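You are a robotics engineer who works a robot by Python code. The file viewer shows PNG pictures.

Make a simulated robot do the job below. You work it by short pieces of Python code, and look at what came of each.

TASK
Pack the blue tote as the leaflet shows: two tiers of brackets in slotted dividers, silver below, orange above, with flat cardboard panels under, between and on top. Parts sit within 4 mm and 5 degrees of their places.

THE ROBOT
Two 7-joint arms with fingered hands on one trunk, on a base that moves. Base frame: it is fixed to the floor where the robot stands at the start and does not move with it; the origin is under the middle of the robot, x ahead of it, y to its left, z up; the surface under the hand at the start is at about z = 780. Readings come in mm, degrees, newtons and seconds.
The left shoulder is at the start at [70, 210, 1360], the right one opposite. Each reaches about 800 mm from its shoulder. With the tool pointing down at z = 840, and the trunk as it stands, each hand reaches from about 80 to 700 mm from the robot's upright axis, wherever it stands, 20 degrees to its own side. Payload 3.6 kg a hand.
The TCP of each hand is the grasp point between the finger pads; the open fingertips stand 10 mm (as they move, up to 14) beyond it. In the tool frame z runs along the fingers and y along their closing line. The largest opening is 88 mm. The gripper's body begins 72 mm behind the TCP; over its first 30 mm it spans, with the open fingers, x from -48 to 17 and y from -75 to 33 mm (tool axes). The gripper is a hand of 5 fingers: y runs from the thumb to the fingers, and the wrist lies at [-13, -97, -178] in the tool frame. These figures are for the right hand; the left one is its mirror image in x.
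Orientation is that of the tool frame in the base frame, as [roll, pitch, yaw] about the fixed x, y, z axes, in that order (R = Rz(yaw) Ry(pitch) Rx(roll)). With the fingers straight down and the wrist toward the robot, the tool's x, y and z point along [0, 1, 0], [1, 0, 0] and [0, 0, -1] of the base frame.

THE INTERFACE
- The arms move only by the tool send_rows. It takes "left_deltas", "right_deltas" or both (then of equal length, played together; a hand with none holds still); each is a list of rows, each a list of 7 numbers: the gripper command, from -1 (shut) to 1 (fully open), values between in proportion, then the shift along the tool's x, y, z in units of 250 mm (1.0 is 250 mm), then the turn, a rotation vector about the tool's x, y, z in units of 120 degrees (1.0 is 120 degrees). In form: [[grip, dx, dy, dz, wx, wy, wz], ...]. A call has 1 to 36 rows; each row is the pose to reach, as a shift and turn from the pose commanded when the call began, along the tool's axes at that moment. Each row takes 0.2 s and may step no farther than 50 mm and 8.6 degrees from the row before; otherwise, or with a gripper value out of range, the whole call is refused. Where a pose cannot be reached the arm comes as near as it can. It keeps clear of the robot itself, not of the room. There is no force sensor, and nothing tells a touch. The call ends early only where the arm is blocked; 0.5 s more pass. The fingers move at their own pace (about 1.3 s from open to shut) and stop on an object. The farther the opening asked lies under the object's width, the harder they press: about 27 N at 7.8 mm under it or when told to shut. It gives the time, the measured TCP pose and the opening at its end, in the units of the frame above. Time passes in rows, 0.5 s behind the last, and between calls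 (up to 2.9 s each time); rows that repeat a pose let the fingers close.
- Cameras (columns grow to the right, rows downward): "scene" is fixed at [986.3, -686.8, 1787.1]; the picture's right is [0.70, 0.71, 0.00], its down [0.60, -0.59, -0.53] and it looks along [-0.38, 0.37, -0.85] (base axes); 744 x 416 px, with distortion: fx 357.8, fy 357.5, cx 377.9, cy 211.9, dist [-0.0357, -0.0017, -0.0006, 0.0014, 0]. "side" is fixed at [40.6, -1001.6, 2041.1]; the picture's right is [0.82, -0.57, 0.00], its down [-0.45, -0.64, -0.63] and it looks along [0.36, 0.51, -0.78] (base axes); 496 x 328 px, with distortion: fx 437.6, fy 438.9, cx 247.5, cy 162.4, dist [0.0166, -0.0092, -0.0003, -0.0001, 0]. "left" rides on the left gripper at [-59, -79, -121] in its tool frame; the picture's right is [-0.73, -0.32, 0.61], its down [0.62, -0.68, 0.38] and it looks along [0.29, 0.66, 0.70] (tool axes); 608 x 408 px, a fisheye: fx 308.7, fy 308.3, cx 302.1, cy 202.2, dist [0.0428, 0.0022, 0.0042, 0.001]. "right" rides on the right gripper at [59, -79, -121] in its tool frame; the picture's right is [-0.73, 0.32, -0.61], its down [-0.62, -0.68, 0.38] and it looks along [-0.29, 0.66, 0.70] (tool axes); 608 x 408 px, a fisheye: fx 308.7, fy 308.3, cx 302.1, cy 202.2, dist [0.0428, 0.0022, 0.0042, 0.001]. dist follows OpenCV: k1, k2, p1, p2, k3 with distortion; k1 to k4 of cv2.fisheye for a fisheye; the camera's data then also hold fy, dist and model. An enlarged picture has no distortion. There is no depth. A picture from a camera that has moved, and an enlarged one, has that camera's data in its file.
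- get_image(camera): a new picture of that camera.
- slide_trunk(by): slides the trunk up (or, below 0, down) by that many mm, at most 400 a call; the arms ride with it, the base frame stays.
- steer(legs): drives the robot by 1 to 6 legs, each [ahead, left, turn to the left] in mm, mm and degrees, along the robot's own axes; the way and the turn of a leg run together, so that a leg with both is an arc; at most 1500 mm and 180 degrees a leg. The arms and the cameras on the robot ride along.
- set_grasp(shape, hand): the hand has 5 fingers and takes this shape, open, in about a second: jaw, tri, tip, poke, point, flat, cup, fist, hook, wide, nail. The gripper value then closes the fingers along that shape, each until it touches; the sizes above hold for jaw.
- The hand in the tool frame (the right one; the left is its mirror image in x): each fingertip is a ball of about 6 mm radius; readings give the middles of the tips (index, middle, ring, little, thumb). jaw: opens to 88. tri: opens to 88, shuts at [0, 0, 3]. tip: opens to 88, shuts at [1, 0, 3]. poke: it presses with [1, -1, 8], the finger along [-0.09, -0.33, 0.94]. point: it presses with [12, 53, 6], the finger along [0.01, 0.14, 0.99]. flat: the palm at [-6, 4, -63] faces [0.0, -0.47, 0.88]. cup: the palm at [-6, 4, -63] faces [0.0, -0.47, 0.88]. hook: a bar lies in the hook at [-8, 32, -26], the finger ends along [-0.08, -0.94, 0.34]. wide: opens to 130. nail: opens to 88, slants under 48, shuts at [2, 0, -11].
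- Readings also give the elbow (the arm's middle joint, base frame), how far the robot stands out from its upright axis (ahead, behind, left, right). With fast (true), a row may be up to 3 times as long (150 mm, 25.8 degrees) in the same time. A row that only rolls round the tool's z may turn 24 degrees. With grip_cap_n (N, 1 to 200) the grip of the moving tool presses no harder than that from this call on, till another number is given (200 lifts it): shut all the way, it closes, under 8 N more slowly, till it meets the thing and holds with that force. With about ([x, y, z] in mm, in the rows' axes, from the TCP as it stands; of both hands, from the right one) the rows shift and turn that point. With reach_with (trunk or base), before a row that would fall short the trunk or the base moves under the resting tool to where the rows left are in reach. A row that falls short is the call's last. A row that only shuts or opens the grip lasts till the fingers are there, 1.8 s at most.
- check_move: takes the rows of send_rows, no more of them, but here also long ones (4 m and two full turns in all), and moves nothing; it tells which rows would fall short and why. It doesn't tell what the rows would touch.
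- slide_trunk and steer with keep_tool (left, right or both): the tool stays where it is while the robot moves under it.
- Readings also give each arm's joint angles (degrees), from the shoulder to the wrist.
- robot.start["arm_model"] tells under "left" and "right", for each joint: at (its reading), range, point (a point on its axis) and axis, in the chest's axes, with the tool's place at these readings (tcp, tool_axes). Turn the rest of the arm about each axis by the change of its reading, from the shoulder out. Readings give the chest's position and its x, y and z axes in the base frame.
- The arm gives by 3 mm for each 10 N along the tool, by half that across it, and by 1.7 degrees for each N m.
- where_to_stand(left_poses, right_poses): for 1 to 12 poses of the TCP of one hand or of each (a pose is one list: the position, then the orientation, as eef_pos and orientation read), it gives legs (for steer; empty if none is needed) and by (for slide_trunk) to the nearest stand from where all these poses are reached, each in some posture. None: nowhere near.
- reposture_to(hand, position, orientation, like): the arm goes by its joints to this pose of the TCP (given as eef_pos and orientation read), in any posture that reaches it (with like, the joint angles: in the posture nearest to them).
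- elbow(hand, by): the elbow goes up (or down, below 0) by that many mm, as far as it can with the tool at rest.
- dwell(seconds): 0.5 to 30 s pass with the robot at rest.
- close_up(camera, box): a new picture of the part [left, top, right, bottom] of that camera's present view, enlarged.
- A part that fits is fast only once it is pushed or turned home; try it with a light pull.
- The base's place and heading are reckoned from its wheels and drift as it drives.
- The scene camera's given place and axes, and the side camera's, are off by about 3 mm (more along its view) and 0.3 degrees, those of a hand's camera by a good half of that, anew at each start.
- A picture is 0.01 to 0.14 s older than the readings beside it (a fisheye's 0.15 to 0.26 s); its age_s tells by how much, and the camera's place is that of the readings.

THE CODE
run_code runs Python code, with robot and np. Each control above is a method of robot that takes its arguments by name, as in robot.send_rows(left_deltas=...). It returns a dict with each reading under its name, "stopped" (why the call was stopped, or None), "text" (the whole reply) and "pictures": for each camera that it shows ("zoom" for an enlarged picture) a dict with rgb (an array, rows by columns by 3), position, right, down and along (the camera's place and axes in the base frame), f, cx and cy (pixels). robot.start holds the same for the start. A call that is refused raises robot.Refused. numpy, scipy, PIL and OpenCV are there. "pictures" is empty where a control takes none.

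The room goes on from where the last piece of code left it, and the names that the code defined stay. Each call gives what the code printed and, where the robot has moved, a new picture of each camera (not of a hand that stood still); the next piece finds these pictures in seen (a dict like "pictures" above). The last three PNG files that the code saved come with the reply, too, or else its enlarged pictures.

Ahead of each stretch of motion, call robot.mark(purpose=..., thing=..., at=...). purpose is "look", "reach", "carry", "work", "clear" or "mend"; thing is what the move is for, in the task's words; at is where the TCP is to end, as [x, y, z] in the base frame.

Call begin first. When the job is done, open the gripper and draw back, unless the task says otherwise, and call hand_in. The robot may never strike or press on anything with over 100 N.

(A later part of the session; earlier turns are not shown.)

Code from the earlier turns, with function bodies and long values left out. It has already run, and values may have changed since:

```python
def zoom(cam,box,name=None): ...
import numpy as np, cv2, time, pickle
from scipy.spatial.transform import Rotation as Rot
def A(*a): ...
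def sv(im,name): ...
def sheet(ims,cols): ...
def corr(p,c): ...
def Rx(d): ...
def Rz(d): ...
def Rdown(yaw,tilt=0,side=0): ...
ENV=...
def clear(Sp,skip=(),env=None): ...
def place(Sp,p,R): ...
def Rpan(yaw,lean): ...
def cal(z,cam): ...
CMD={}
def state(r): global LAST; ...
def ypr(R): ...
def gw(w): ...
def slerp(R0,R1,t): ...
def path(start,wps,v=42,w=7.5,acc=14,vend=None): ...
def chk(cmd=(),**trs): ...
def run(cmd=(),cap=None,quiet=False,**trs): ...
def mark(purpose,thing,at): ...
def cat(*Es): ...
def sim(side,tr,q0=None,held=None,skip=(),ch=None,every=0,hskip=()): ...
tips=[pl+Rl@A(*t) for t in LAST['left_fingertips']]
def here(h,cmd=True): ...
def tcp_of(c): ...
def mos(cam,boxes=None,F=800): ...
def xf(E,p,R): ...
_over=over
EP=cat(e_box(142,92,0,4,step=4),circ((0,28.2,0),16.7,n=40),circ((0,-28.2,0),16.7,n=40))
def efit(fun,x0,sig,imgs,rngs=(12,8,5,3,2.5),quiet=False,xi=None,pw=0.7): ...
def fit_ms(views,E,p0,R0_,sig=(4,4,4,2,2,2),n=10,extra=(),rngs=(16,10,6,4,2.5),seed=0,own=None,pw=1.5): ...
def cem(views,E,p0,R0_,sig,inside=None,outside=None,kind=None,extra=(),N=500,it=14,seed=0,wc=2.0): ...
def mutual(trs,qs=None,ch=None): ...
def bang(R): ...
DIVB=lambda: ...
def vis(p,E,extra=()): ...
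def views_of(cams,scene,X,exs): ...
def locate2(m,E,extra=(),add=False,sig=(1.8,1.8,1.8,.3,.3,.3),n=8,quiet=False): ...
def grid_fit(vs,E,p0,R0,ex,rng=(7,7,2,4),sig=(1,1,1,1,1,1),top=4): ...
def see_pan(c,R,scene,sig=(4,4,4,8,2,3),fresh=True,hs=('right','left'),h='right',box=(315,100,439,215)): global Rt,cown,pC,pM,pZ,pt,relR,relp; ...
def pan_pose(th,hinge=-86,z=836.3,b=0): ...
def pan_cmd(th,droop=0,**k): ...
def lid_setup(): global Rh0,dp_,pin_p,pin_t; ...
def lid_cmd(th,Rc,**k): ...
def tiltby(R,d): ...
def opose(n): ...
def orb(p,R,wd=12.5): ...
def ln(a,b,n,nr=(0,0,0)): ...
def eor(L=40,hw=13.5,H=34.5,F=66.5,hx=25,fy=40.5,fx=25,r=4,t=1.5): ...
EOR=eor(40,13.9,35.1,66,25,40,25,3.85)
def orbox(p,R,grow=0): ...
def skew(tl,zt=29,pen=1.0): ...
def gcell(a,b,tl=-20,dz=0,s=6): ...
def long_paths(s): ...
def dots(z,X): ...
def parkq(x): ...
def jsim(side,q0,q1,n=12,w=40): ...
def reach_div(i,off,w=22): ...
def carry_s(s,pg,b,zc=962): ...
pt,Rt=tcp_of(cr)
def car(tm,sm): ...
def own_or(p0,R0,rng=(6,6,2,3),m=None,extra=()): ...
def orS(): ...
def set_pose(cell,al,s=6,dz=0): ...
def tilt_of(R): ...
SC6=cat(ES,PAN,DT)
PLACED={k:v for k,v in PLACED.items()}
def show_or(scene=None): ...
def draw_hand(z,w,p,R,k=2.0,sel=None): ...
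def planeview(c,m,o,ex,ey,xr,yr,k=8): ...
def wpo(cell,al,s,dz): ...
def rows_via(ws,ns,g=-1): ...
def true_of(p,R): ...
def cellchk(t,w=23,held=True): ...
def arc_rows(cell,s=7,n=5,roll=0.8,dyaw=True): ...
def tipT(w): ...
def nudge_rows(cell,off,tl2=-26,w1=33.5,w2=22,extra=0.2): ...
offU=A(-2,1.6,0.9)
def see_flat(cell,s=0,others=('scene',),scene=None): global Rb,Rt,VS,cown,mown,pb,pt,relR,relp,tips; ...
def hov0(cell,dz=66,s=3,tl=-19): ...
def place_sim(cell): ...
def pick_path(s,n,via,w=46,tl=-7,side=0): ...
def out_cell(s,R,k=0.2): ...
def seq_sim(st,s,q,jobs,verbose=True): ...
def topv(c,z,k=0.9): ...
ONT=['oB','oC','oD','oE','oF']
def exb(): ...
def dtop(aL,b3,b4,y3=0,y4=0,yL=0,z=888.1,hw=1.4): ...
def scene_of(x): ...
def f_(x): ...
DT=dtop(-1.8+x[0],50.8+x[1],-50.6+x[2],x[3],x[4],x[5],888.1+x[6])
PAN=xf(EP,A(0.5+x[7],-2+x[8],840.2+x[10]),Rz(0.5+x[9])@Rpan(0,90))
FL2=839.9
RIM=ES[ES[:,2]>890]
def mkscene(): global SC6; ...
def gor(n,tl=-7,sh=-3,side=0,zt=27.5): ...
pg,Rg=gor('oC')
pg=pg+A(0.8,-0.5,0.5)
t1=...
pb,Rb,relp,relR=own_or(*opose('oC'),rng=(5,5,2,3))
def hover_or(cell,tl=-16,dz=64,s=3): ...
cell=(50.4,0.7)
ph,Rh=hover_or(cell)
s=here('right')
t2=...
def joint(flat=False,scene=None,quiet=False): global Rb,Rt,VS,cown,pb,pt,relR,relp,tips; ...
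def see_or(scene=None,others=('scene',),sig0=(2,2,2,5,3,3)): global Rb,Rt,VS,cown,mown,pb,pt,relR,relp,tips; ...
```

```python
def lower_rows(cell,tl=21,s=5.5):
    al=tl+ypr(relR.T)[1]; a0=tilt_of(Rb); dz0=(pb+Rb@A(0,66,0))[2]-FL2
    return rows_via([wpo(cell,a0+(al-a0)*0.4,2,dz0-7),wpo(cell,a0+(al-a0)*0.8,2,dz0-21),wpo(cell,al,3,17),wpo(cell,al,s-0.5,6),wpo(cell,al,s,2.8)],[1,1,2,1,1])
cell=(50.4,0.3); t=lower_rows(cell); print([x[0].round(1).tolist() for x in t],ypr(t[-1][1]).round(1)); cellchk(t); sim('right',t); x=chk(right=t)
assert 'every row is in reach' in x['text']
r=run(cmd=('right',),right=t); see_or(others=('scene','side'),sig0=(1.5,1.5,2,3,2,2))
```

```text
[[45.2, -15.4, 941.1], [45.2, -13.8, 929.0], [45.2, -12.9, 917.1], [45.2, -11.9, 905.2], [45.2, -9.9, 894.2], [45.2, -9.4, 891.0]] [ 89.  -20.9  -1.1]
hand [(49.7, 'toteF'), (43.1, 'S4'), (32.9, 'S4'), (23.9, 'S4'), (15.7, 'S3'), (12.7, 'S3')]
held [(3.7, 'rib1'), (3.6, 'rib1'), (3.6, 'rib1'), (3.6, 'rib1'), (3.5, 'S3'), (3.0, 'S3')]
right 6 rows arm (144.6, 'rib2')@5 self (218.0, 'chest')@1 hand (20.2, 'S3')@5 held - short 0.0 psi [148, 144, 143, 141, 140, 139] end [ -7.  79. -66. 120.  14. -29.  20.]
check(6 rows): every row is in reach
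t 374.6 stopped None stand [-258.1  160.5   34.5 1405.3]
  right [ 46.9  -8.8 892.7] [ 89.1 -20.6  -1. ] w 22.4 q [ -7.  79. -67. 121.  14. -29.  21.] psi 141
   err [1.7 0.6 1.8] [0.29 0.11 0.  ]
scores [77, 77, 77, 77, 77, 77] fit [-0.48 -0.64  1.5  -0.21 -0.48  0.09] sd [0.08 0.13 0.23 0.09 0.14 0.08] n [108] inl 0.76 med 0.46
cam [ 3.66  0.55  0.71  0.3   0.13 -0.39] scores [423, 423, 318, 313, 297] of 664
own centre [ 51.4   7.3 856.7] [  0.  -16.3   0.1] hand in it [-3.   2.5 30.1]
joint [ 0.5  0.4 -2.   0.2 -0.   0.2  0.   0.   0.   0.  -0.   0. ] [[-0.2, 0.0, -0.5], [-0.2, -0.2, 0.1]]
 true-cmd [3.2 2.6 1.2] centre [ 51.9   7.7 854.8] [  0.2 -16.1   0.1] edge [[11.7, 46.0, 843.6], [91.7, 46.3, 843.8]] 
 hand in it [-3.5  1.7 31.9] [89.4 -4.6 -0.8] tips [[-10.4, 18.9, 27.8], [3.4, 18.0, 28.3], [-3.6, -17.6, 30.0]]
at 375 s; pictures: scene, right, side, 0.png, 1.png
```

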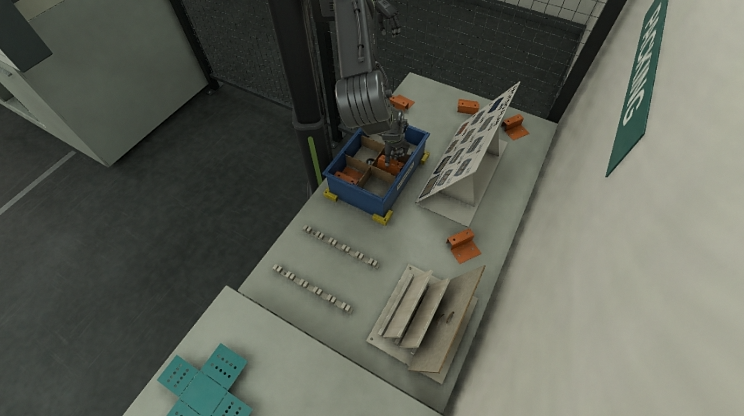

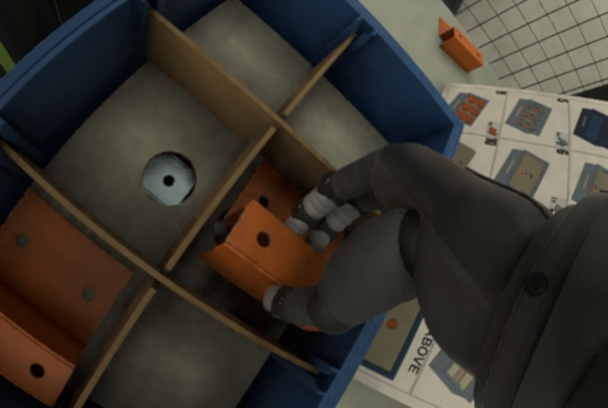

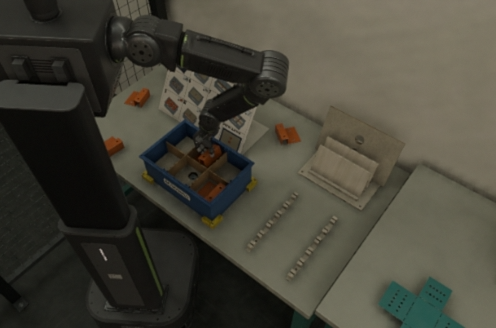

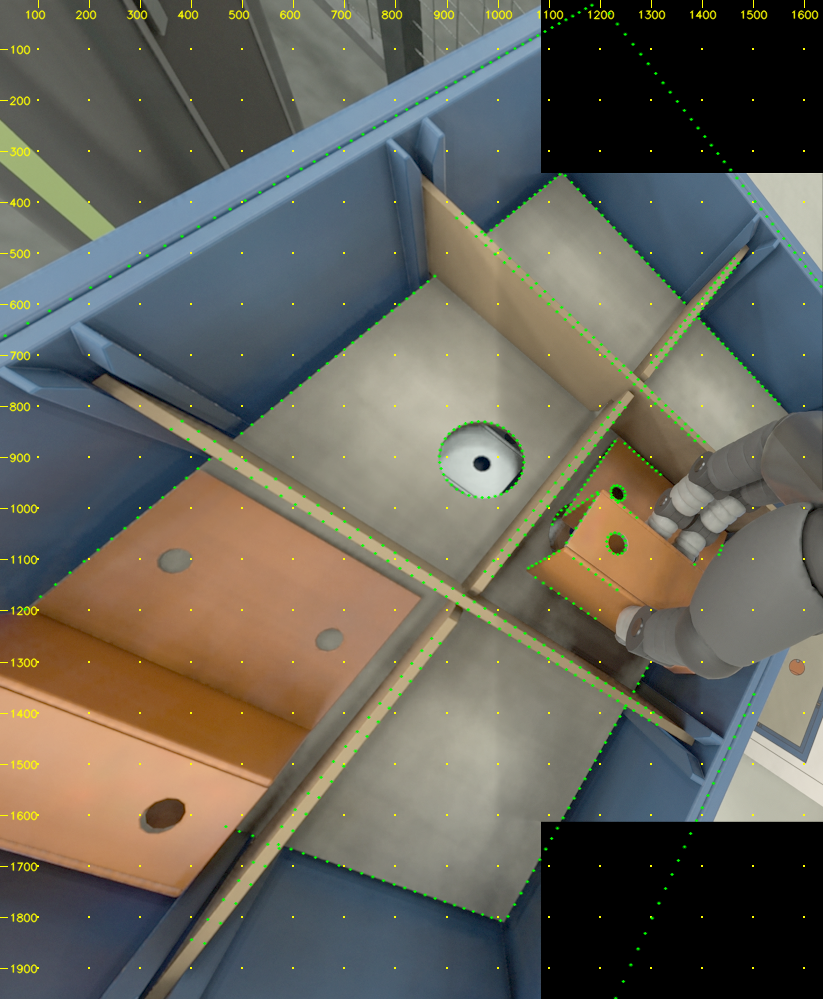

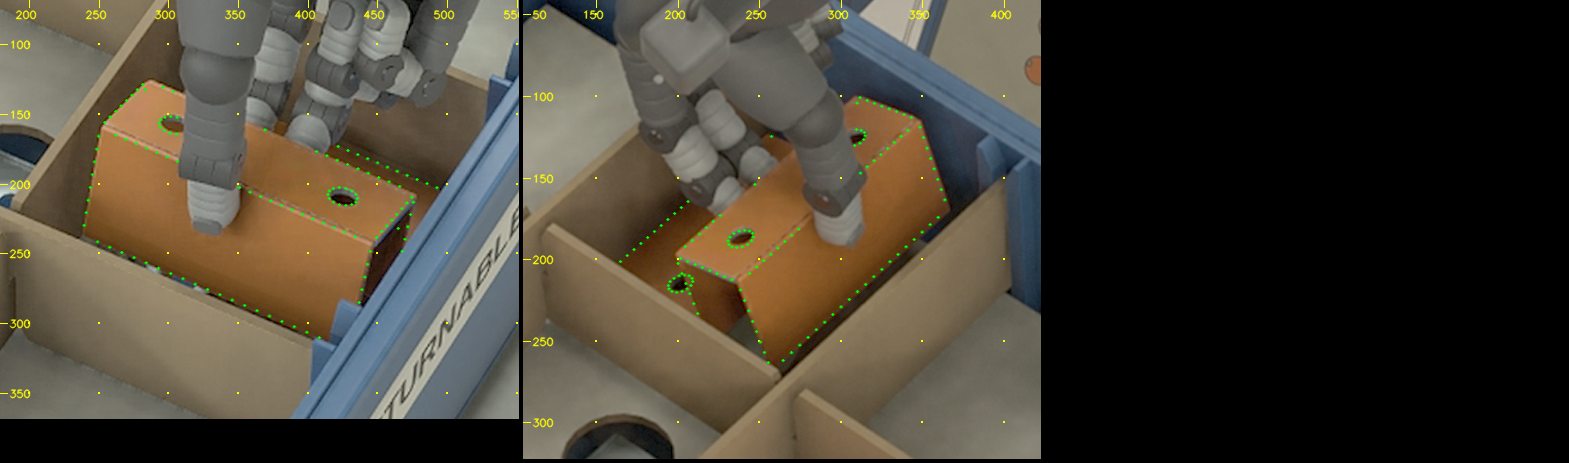

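```python
def do_arc(cell,s=7.3,others=('scene','side')):
    global offU,relp,relR
    offU=pt-CMD['right'][0]; t=arc_rows(cell,s); print([x[0].round(1).tolist() for x in t],ypr(t[-1][1]).round(1)); cellchk(t,25,False); sim('right',t)
    r=run(cmd=('right',),right=t,cap=7)
    pe,Re=set_pose(cell,0,s,0); Rtrue=(Rt@t[0][1].T*0+np.eye(3))@CMD['right'][1]; relp,relR=Rtrue.T@(pe-offU-CMD['right'][0]),Rtrue.T@Re
    see_or(others=others,sig0=(2,2,2,3,2,2))
do_arc(cell)
```

```text
[[43.7, -7.9, 888.2], [43.7, -11.9, 881.2], [43.7, -14.9, 876.0], [43.7, -17.4, 870.9], [43.7, -18.9, 867.3], [43.7, -19.6, 865.7]] [ 88.9 -20.9  -0.9]
hand [(9.2, 'S3'), (7.0, 'S3'), (8.1, 'S3'), (8.2, 'S4'), (6.7, 'S4'), (6.1, 'S4')]
right 6 rows arm (119.3, 'rib2')@5 self (233.0, 'chest')@0 hand (11.2, 'toteF')@5 held - short 0.1 psi [139, 140, 141, 142, 142, 142] end [ -8.  76. -67. 115.  13. -26.  20.]
t 376.1 stopped None stand [-258.1  160.5   34.5 1406.2]
  right [ 42.9 -16.5 868.4] [ 89.1 -20.3  -1.1] w 24.3 q [ -9.  76. -67. 116.  11. -26.  22.] psi 144
   err [-0.8  3.1  2.7] [ 0.58 -0.13  0.22]
scores [77, 76, 75, 74, 74, 74] fit [-0.25 -0.31  1.4  -0.21 -0.08  0.09] sd [0.12 0.09 0.21 0.08 0.17 0.11] n [93] inl 0.87 med 0.23
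cam [ 2.96 -0.61  0.96  0.95  0.57 -0.55] scores [332, 331, 331, 331, 295] of 680
own centre [ 49.5   7.7 840.3] [-0.4  0.   0.2] hand in it [-3.5  4.  26.7]
joint [-0.3  0.  -0.4  0.1  0.5 -0.  -0.   0.1  0.   0.   0.   0. ] [[0.8, -0.0, 0.6], [0.2, -0.7, 0.3]]
 true-cmd [2.  5.4 1.2] centre [ 49.2   7.8 839.9] [-0.4  0.1 -0.3] edge [[9.5, 48.1, 840.2], [89.5, 47.5, 839.8]] 
 hand in it [-3.5  4.  27.1] [ 90.  -20.1  -1.4] tips [[-10.9, 17.3, 18.5], [3.3, 19.2, 19.2], [-3.3, -17.7, 32.0]]
at 376 s; pictures: scene, right, side, 0.png, 1.png
```

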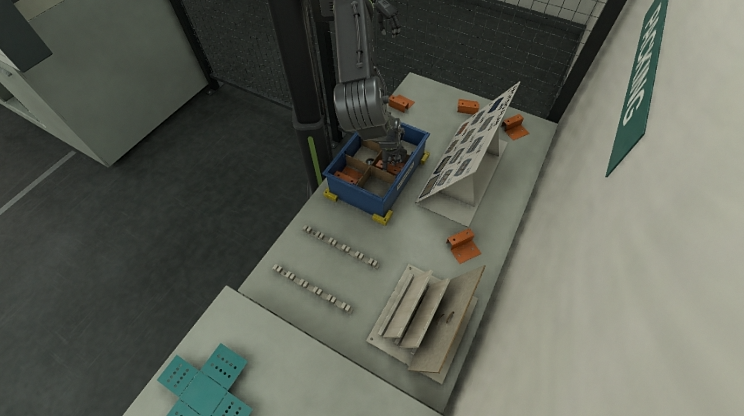

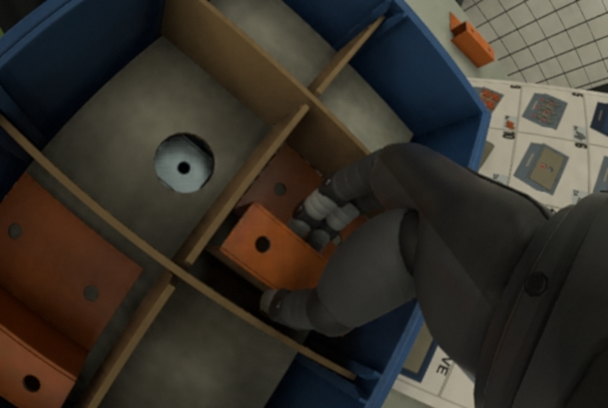

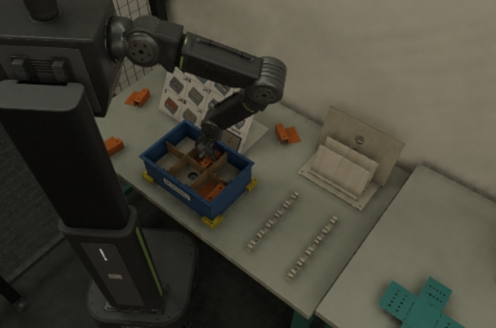

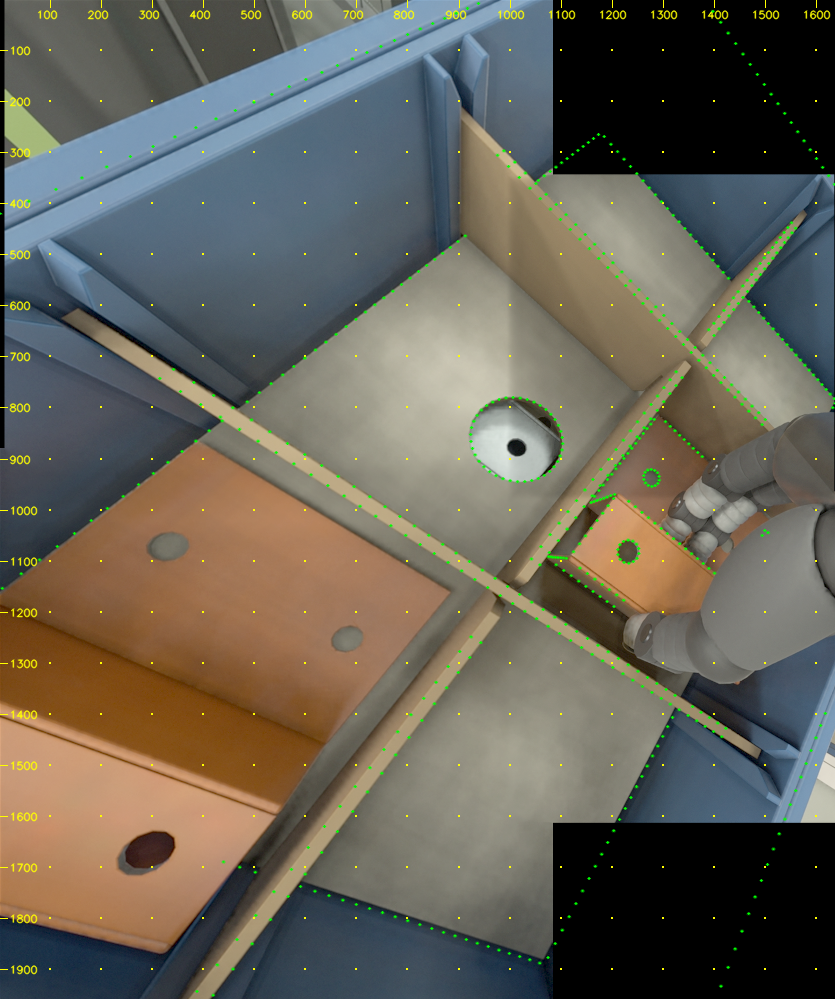

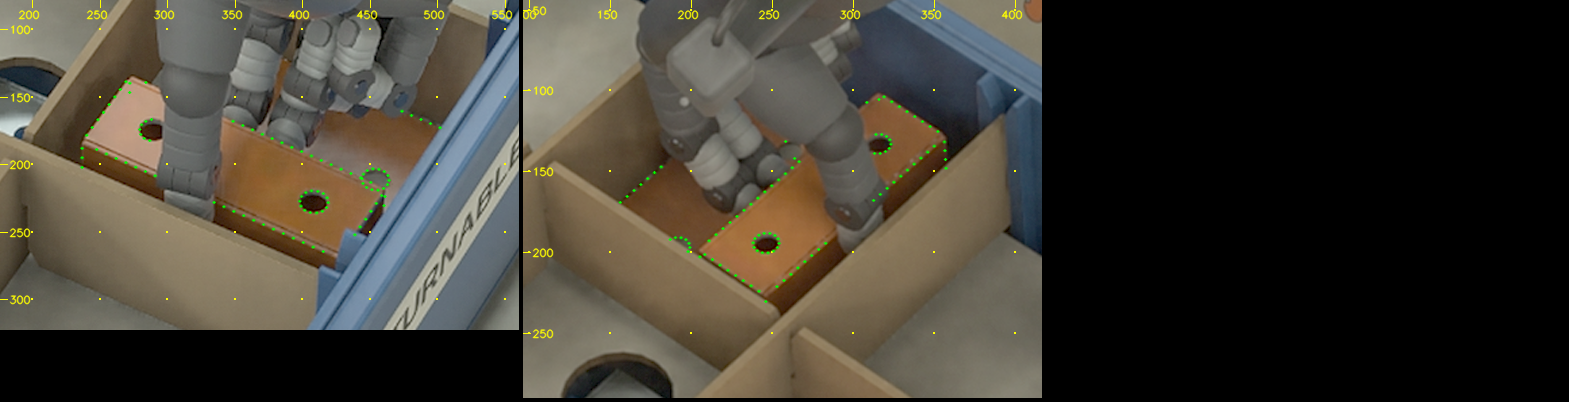

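```python
def see_flat(cell,s=0,others=('scene','side'),scene=None):
    global cown,mown,pt,Rt,pb,Rb,VS
    scene=SC6 if scene is None else scene; p,R=set_pose(cell,0,s,0); mown=mos('right'); exs=DIVB()+orbox(p,R,2)+exb(); cown=locate2(mown,scene,extra=exs,sig=(2,2,2,.35,.35,.35),n=10); pt,Rt=tcp_of(cown)
    VS=[(cown,mown)]+views_of(others,scene,p+A(0,20,10),exs); ex=[orb(p,R,10)]+DIVB()+exb(); res=[]
    for v in VS:
        if vis(v[0],xf(EOR,p,R),ex).sum()>25:
            p1,R1=grid_fit([v],EOR,p,R,ex,(4,6,0.01,2.7),sig=(1,1,.3,.2,.2,1)); res.append((p1,R1)); print('  view',v[0]['cam'],'centre',(p1+R1@A(0,26,0)).round(1),bang(R1).round(1))
    pb,Rb=np.median([r_[0] for r_ in res],0),Rz(np.median([bang(r_[1])[0] for r_ in res])); pb[2]=FL2; joint(True,scene); c=pb+Rb@A(0,26,0); print('OFF',(c[:2]-A(*cell)).round(1),bang(Rb).round(1)); show_or(scene)
def do_nudge(cell,name,off,**k):
    t=nudge_rows(cell,off,**k)
    for p,R,g in t: w=(g+1)*44; print(p.round(1),round(w,1),'thumb',(p+off+R@tipT(w)[0]).round(1),'fing',(p+off+R@tipT(w)[1]).round(1))
    sim('right',t); x=chk(right=t); assert 'every row is in reach' in x['text']
    mark('work',name+', nudged to the middle of its cell',t[-1][0]); r=run(cmd=('right',),right=t); see_flat(cell)
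print(offU); do_nudge(cell,'second orange bracket',A(2.3,2.6,1.0),extra=0)
```

```text
[3.21 2.64 1.21]
s0 7.5 bias 0.3 fingers [ 45.5   5.3 864.7] [ 45.5  -5.4 868.9]
[ 43.2 -17.  866.5] 28.9 thumb [ 45.2 -35.8 872.2] fing [ 45.9   3.6 857. ]
[ 43.2 -15.6 866.7] 33.5 thumb [ 45.1 -36.6 873.3] fing [ 46.    7.1 856.3]
[ 43.2 -15.9 872.4] 33.5 thumb [ 45.1 -36.6 880.2] fing [ 45.9   6.2 861.1]
[ 43.2 -16.3 873.2] 33.5 thumb [ 45.1 -36.6 882.3] fing [ 45.7   5.1 860.9]
[ 43.2 -16.3 876.7] 33.5 thumb [ 45.1 -36.6 885.8] fing [ 45.7   5.1 864.4]
[ 43.2 -17.1 878.1] 28.0 thumb [ 45.2 -34.9 885.9] fing [ 45.7   1.9 866.9]
[ 43.2 -18.1 878.5] 22.0 thumb [ 45.2 -33.3 884.9] fing [ 45.6  -1.8 868.7]
[ 43.2 -20.8 878.5] 22.0 thumb [ 45.2 -36.  884.9] fing [ 45.6  -4.5 868.7]
[ 43.2 -21.9 878.5] 22.0 thumb [ 45.2 -37.1 884.9] fing [ 45.6  -5.6 868.7]
right 9 rows arm (120.2, 'rib2')@0 self (232.4, 'chest')@5 hand (3.0, 'S4')@8 held - short 0.0 psi [142, 142, 138, 134, 134, 134, 135, 136, 136] end [ -3.  76. -69. 118.  21. -35.  15.]
check(9 rows): every row is in reach
t 378.4 stopped None stand [-258.1  160.5   34.5 1406.1]
  right [ 42.2 -20.9 878.6] [ 89.  -27.    0.2] w 20.9 q [ -4.  76. -69. 119.  20. -36.  16.] psi 137
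   err [-0.9  1.   0.2] [-0.11  0.05 -0.2 ]
cam [ 2.15 -0.76  3.03  0.27  0.15 -0.55] scores [347, 276, 276, 274, 274] of 675
grid [86, 86, 73, 63]
  view right centre [ 48.3  -0.2 840.2] [ 1.5  0.2 -0. ]
grid [73, 72, 72, 71]
  view scene centre [ 48.1  -0.4 839.7] [ 1.  -0.1  0.1]
grid [82, 82, 82, 82]
  view side centre [ 48.4  -1.  839.9] [0.7 0.1 0.1]
joint [ 0.3  0.1  0.3  0.1  0.1  0.4  0.  -0.   0.  -0.  -0.  -0. ] [[0.6, -0.2, 0.9], [0.1, -0.9, 0.3]]
 true-cmd [ 2.1  3.6 -1.7] centre [ 48.4  -0.3 840.2] [ 1.4  0.1 -0.1] edge [[7.4, 38.7, 840.4], [87.4, 40.7, 840.2]] 
 hand in it [-3.6  8.1 36.5] [ 88.3 -26.8  -0.1] tips [[-10.1, 21.4, 25.0], [2.9, 21.7, 26.1], [-4.1, -8.0, 41.6]]
OFF [-2.  -0.6] [ 1.4  0.1 -0.1]
at 378 s; pictures: scene, right, side, 0.png, 1.png
```

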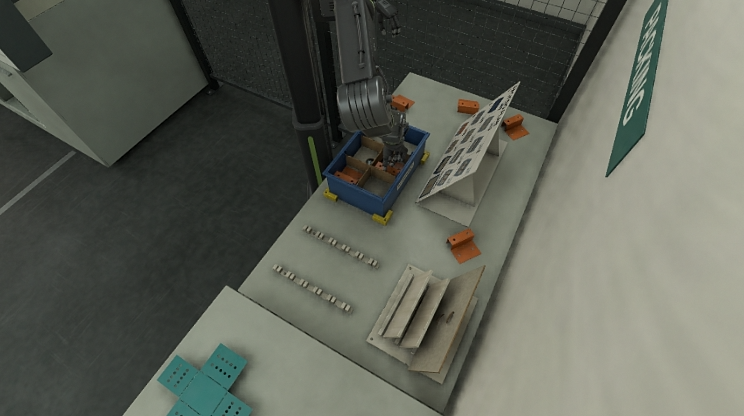

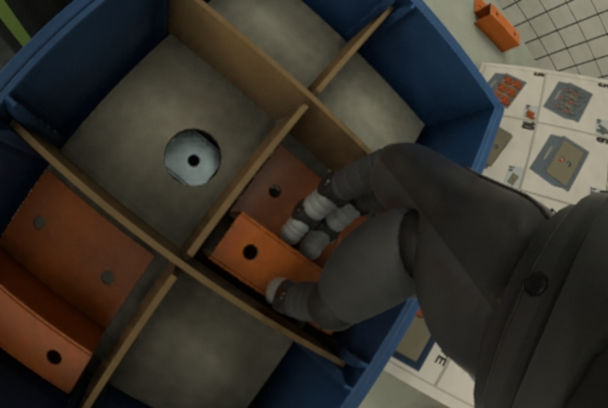

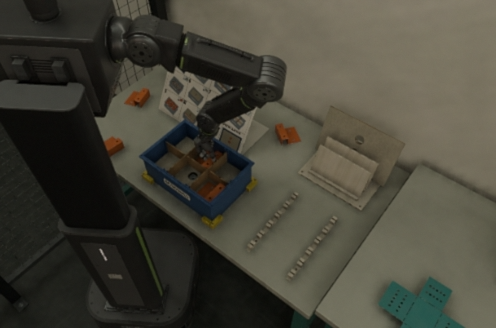

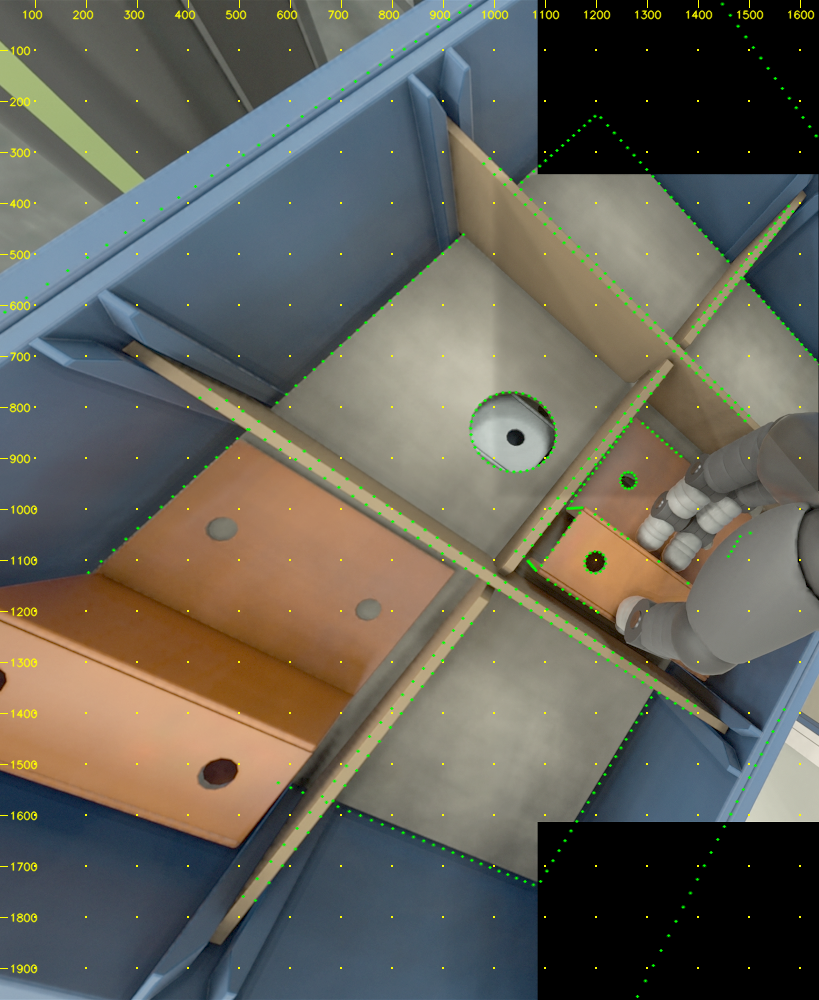

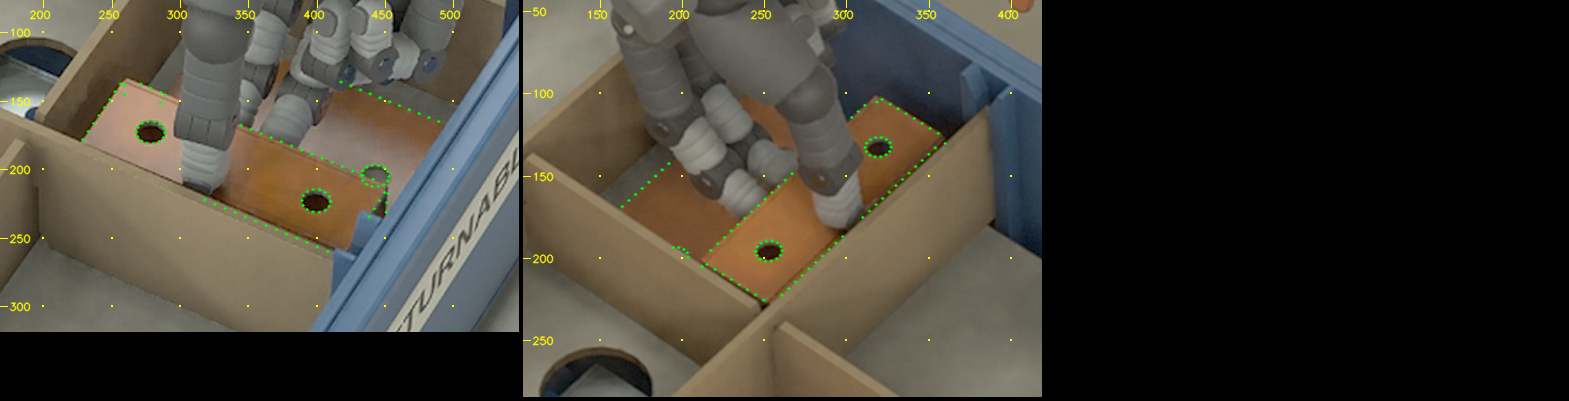

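```python
def placed(n):
    PLACED[n]=(pb.copy(),Rb.copy()); ENV[n]=(pb+Rb@A(0,0,17.5),A(40,14,17.5),Rb); ENV[n+'f']=(pb+Rb@A(0,26,1),A(40,40,1),Rb)
placed('oC')
pg,Rg=gor('oD',zt=25.5); pg=pg+A(0.5,-0.5,-0.5); s=here('right')
t1=path(s,[dict(p=s[0]+A(0,3,22),v=16,r=10),dict(p=A(s[0][0]-5,s[0][1]+25,948),R=slerp(s[1],Rg,0.3),r=40),dict(p=A(-72,300,935),R=slerp(s[1],Rg,0.9),g=gw(46),r=60),dict(p=pg+A(0,0,42),R=Rg,r=22),dict(p=pg,v=14)])
sim('right',t1,skip=('oD','oDf','oC'),every=2); x=chk(right=t1); mutual({'right':t1,'left':[here('left',True)]*len(t1)})
```

```text
right 16 rows arm (79.0, 'toteL')@15 self (92.4, 'chest')@7 hand (7.5, 'S4')@0 held - short 0.0 psi [136, 137, 106, 65, 37, 24, 17, 16] end [  5.  13. -72.  85.  -6. -47.  28.]
    0 [ 43. -20. 891.] ((144.9, 'toteF'), (225.8, 'chest'), (7.5, 'S4'), (999, '')) [ -4.  78. -68. 121.  21. -36.  16.]
    2 [ 38.   2. 939.] ((193.1, 'toteF'), (194.3, 'chest'), (44.8, 'L2'), (999, '')) [ -5.  84. -66. 131.  17. -35.  23.]
    4 [ 10.  78. 945.] ((201.8, 'rib1'), (139.0, 'chest'), (41.6, 'L2'), (999, '')) [ -2.  73. -65. 135.  15. -48.  25.]
    6 [-18. 155. 941.] ((189.0, 'ribL'), (100.6, 'chest'), (27.4, 'toteL'), (999, '')) [  1.  56. -66. 133.  12. -60.  24.]
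    8 [-47. 232. 938.] ((177.7, 'toteL'), (93.6, 'chest'), (52.4, 'toteL'), (999, '')) [  4.  41. -68. 128.   7. -67.  24.]
    10 [-76. 304. 917.] ((159.9, 'toteL'), (119.9, 'chest'), (108.0, 'toteL'), (999, '')) [  5.  26. -70. 116.   2. -67.  25.]
    12 [-100.  343.  854.] ((112.3, 'toteL'), (112.4, 'chest'), (60.2, 'table'), (999, '')) [  5.  17. -72.  98.  -3. -56.  27.]
    14 [-103.  348.  816.] ((86.0, 'toteL'), (103.7, 'chest'), (22.5, 'table'), (999, '')) [  5.  14. -72.  88.  -5. -49.  28.]
check(16 rows): every row is in reach
arms apart 125 @12 [310, 310, 310, 291, 213, 145, 125, 139]
at 378 s; pictures: scene, side
```

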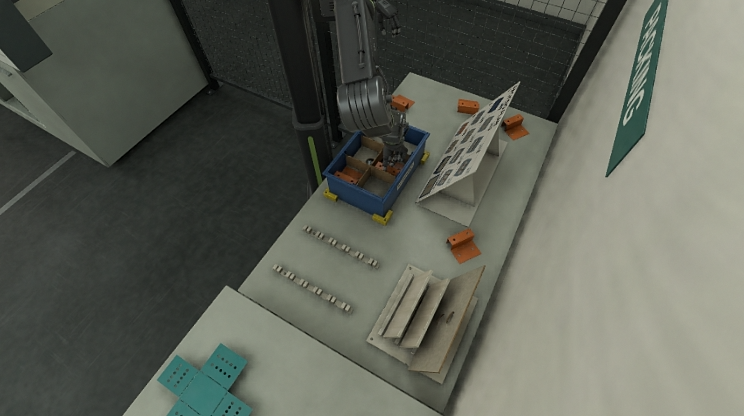

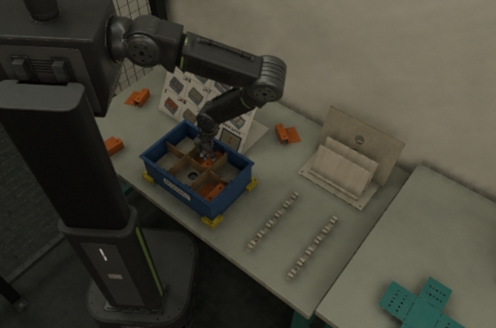

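```python
mark('reach','third orange bracket',pg); r=run(cmd=('right',),right=t1+[(pg,Rg,-1)],cap=9)
pb,Rb,relp,relR=own_or(*opose('oD'),rng=(5,5,2,3))
SX=np.array([-0.2,50.6,-49.2,0.78,0.55,-0.81,887.05,0.8,-1.4,0.58,839.85])
def scene_x(v): return dtop(*v[:7]),xf(EP,A(v[7],v[8],v[10]),Rz(v[9])@Rpan(0,90))
def survey(hands=(),save='1.png'):
    """joint fit of dividers, panel and placed brackets against the rim"""
    global SX,DT,PAN
    cams=[(z,z) for z in (cal(zoom('scene',[315,100,439,215]),'scene'),cal(zoom('side',[130,110,265,230]),'side'))]; exs=DIVB()+exb()
    for h in hands: m=mos(h); cams.append((locate2(m,SC6,extra=exs,sig=(2,2,2,.35,.35,.35),n=10),m))
    ns=[n for n in PLACED if n[0]=='o']; k0=11+3*len(ns)
    def br(x,i): p,R=PLACED[ns[i]]; d=x[11+3*i:14+3*i]; c=p+R@A(0,26,0); R2=Rz(bang(R)[0]+d[2]); return A(c[0]+d[0],c[1]+d[1],FL2+x[10])-R2@A(0,26,0),R2
    Eall=lambda x:cat(RIM,*scene_x(SX+x[:11]),*[xf(EOR,*br(x,i)) for i in range(len(ns))])
    E0=Eall(np.zeros(k0)); mk=[vis(c,E0,exs) for c,m in cams]
    def f_(x): E=Eall(x); return [(corr(c,x[k0+6*i:k0+6+6*i]),E[k]) for i,((c,m),k) in enumerate(zip(cams,mk))]
    sg=np.r_[1,1,1,.4,.4,.4,.2,1.5,1.5,.5,.2,[1.5,1.5,1]*len(ns),[.6,.6,.6,.01,.01,.05]*2,[2,2,2,.3,.3,.3]*len(hands)]
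    x=efit(f_,np.zeros(len(sg)),sg,[m for c,m in cams],(8,6,4,3,2.5),True,None,1.0)
    ims=[_over(c,E,None,w=900,mg=10,gamma=0.6) for c,E in f_(x)]; new=[br(x,i) for i in range(len(ns))]; SX=SX+x[:11]; DT,PAN=scene_x(SX); mkscene()
    print('L2 %.1f S3 %.1f S4 %.1f top %.1f | panel (%.1f,%.1f) %.2f z %.1f'%(*SX[[0,1,2,6,7,8,9,10]],),'cams',x[k0:].reshape(-1,6)[:,:3].round(1).tolist())
    for n,(p,R) in zip(ns,new): PLACED[n]=(p,R); print('  ',n,(p+R@A(0,26,0)).round(1),round(bang(R)[0],1))
    sv(sheet(ims[:2],2),save)
    if hands: sv(ims[2],'2.png')
survey()
```

```text
t 384.5 stopped None stand [-258.1  160.5   34.5 1404.6]
  right [-103.7  347.9  807.8] [83.5 -7.   0.1] w 22.0 q [  4.  13. -72.  86.  -6. -47.  28.] psi 16
   err [-0.5  0.2  1.7] [ 0.01  0.1  -0.17]
grid [102, 102, 101, 93]
scores [91, 91, 90, 70] fit [ 0.05  0.02  0.04  0.01 -0.21  0.02] sd [0.08 0.13 0.21 0.08 0.14 0.09] n [115] inl 0.83 med 0.38
[-99.9 344.6 780.4] [-5.8 -0.1  0.4] TCP in bracket [-3.4  2.7 25.8] [89.5 -6.9  0.4] tips [[-10.2, 19.0, 19.5], [2.7, 19.1, 20.7], [-3.6, -17.0, 25.5]]
L2 -0.6 S3 50.3 S4 -49.2 top 887.1 | panel (0.1,-2.5) 0.36 z 840.0 cams [[0.0, 0.1, 0.5], [0.5, -0.1, 0.5]]
   oA [ -50.4 -100.4  840.1] 0.8
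   oC [ 48.2  -0.8 840.1] 1.1
at 384 s; pictures: scene, right, side, 0.png, 1.png
```

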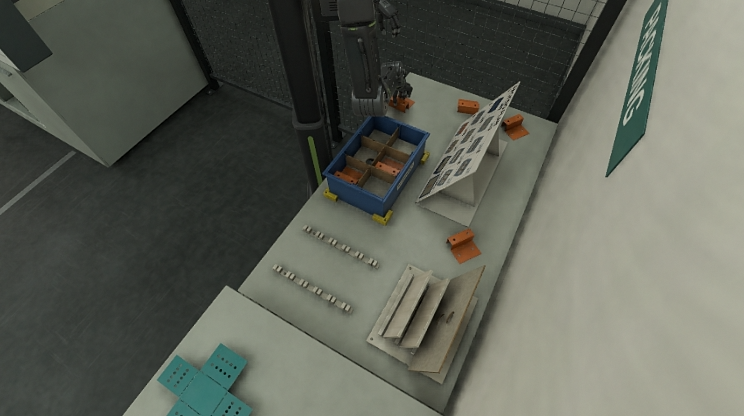

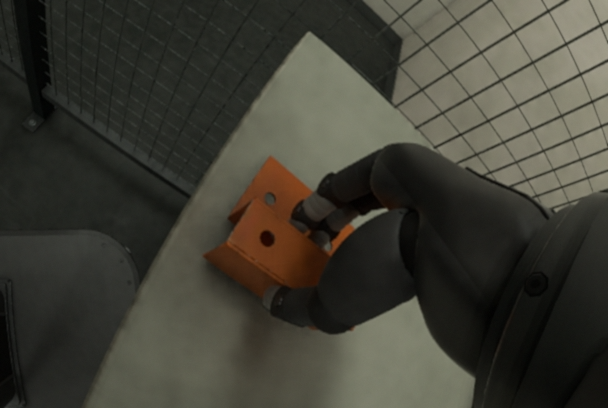

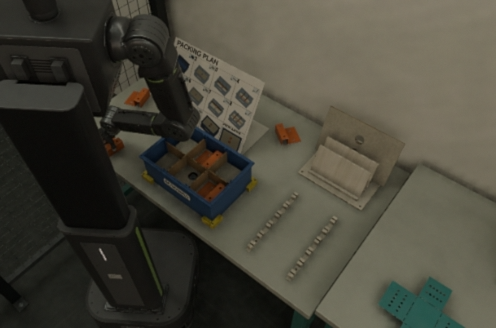

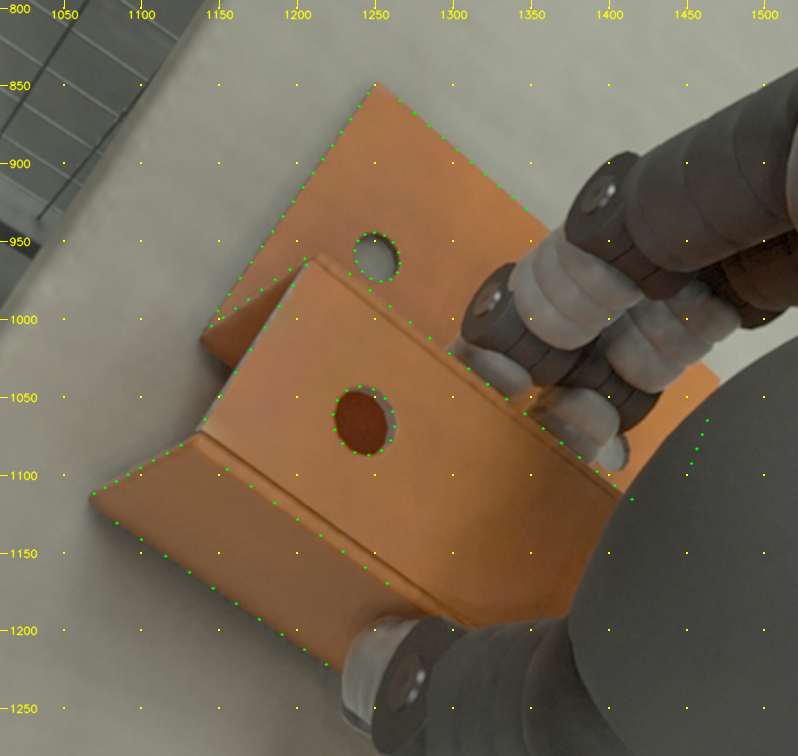

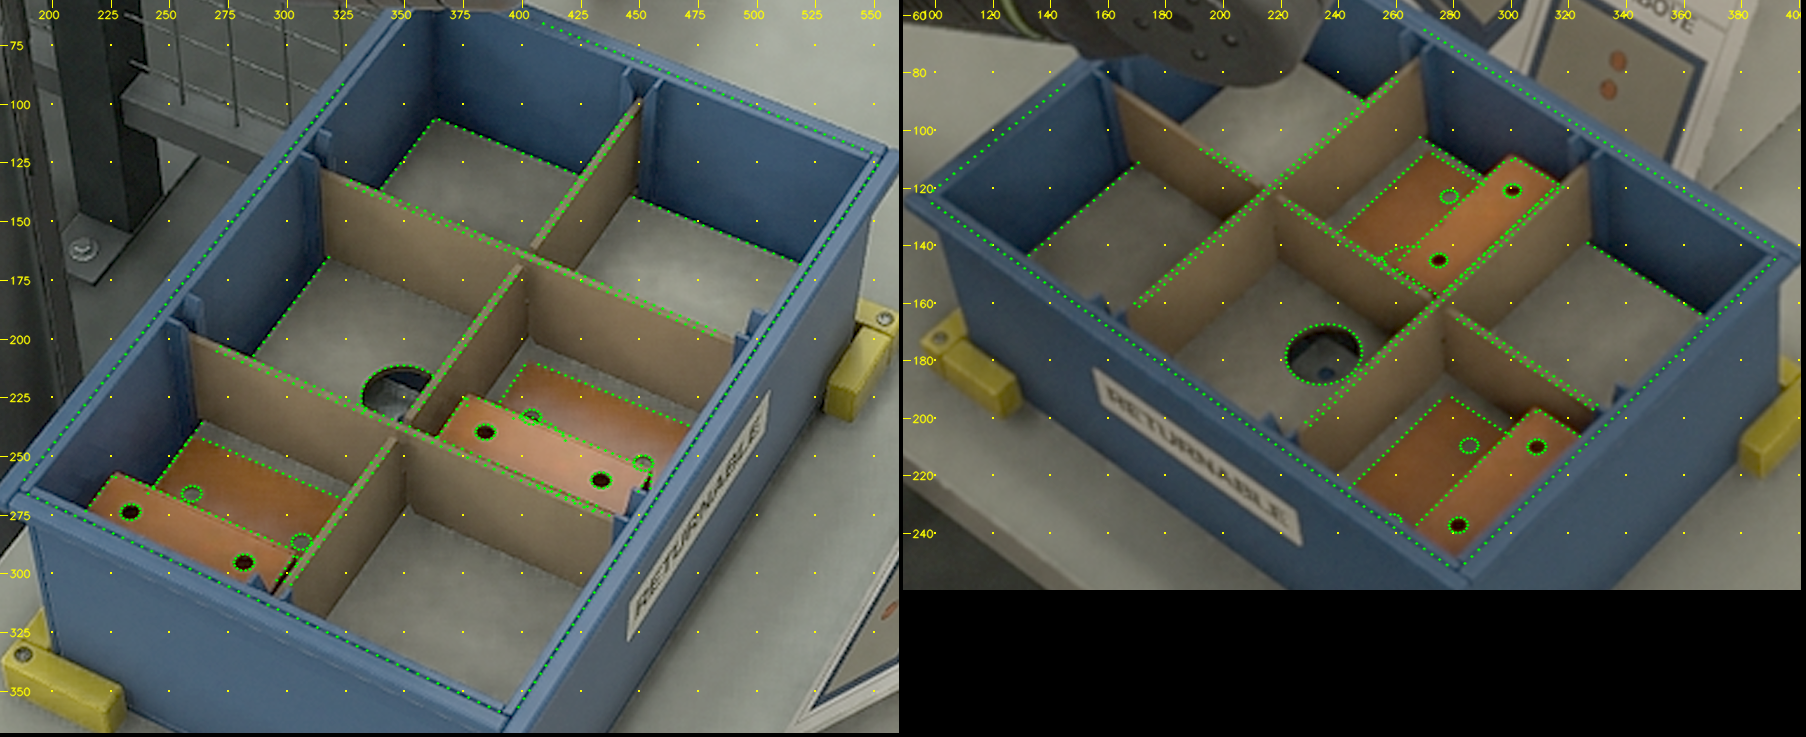

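```python
def set_pose(cell,al,s=6,dz=0):
    R=Rx(-al); yp=min(66,SX[8]+142-(cell[1]+s-26)); return A(cell[0],cell[1]-26+s+yp,FL2+dz)-R@A(0,yp,0),R
for k in ('oD','oDf'): ENV.pop(k)
ONT.remove('oD'); cell=(-50.4,100.6); ph,Rh=hover_or(cell,dz=68,s=1); s=here('right')
t2=path(s,[dict(p=s[0]+A(0,0,30),v=14,r=15),dict(p=s[0]+A(8,-30,158),R=slerp(s[1],Rh,0.2),r=70),dict(p=ph+A(-3,22,14),R=slerp(s[1],Rh,0.95),r=18),dict(p=ph,R=Rh)],w=6.5,acc=10)
hs=place(orS(),relp,relR); sim('right',t2,held=hs,every=2); x=chk(right=t2); mutual({'right':t2,'left':[here('left',True)]*len(t2)})
assert 'every row is in reach' in x['text'] and min(clear(place(hs,p,R))[0] for p,R,g in t2[1:])>6
mark('carry','third orange bracket',ph-A(0,0,82)); r=run(cmd=('right',),right=t2); see_or(others=('scene','side'))
```

```text
right 14 rows arm (84.9, 'toteL')@0 self (61.7, 'chest')@8 hand (24.1, 'table')@0 held (8.1, 'table')@0 short 0.1 psi [16, 17, 19, 23, 33, 59, 92] end [ -9.  68. -69. 139.   1. -52.  29.]
    0 [-103.  348.  815.] ((84.9, 'toteL'), (104.3, 'chest'), (24.1, 'table'), (8.1, 'table')) [  5.  14. -72.  88.  -5. -49.  28.]
    2 [-102.  345.  847.] ((107.3, 'toteL'), (110.9, 'chest'), (56.2, 'table'), (40.0, 'table')) [  5.  16. -72.  96.  -4. -55.  27.]
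    4 [-99. 330. 910.] ((148.9, 'toteL'), (123.3, 'chest'), (118.3, 'table'), (101.2, 'table')) [  5.  21. -72. 112.  -1. -67.  25.]
    6 [-88. 277. 961.] ((169.5, 'S4'), (69.4, 'chest'), (116.1, 'toteL'), (100.6, 'toteL')) [  4.  30. -70. 128.   3. -76.  24.]
    8 [-74. 199. 961.] ((198.1, 'toteR'), (61.7, 'chest'), (59.9, 'toteL'), (40.6, 'toteL')) [ -0.  45. -70. 136.   4. -71.  25.]
    10 [-61. 128. 960.] ((204.6, 'rib3'), (81.5, 'chest'), (50.6, 'toteL'), (27.2, 'toteL')) [ -5.  60. -69. 141.   3. -61.  26.]
    12 [-55.  90. 949.] ((195.4, 'rib3'), (109.2, 'chest'), (51.1, 'toteN'), (12.8, 'toteL')) [ -8.  67. -69. 139.   1. -54.  28.]
check(14 rows): every row is in reach
arms apart 113 @4 [139, 135, 126, 117, 113, 125, 154, 189, 225, 262, 293, 310, 310, 310]
t 388.4 stopped None stand [-258.1  160.5   34.5 1405.7]
  right [-53.7  82.9 944. ] [ 89.4 -16.    0.2] w 22.9 q [ -9.  67. -70. 139.  -0. -53.  29.] psi 96
   err [ 0.1 -0.6 -1.2] [-0.   -0.07 -0.1 ]
scores [83, 83, 83, 83, 83, 83] fit [-0.64 -0.36  0.53 -0.09  0.44 -0.05] sd [0.09 0.13 0.2  0.08 0.13 0.09] n [111] inl 0.81 med 0.45
cam [ 0.51 -1.38  3.25 -0.46  0.16 -0.69] scores [313, 313, 313, 313, 313] of 686
own centre [-49.5 102.5 913.2] [ -0.5 -12.6  -1.5] hand in it [-3.2  2.9 25.6]
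joint [ 0.2  0.3 -0.6 -0.3 -0.1  0.1  0.2 -0.9  0.7 -0.3 -0.1 -0.1] [[-0.1, 0.1, -0.2], [0.2, -0.3, 0.0]]
 true-cmd [ 1.8  2.4 -2.4] centre [-49.3 102.7 912.5] [ -0.4 -12.9  -1.4] edge [[-89.2, 142.0, 904.5], [-9.3, 141.4, 902.5]] 
 hand in it [-3.4  2.8 25.8] [89.6 -3.8 -1.9] tips [[-10.9, 18.8, 21.5], [2.8, 19.5, 21.9], [-3.4, -16.5, 24.5]]
at 388 s; pictures: scene, right, side, 0.png, 1.png
```

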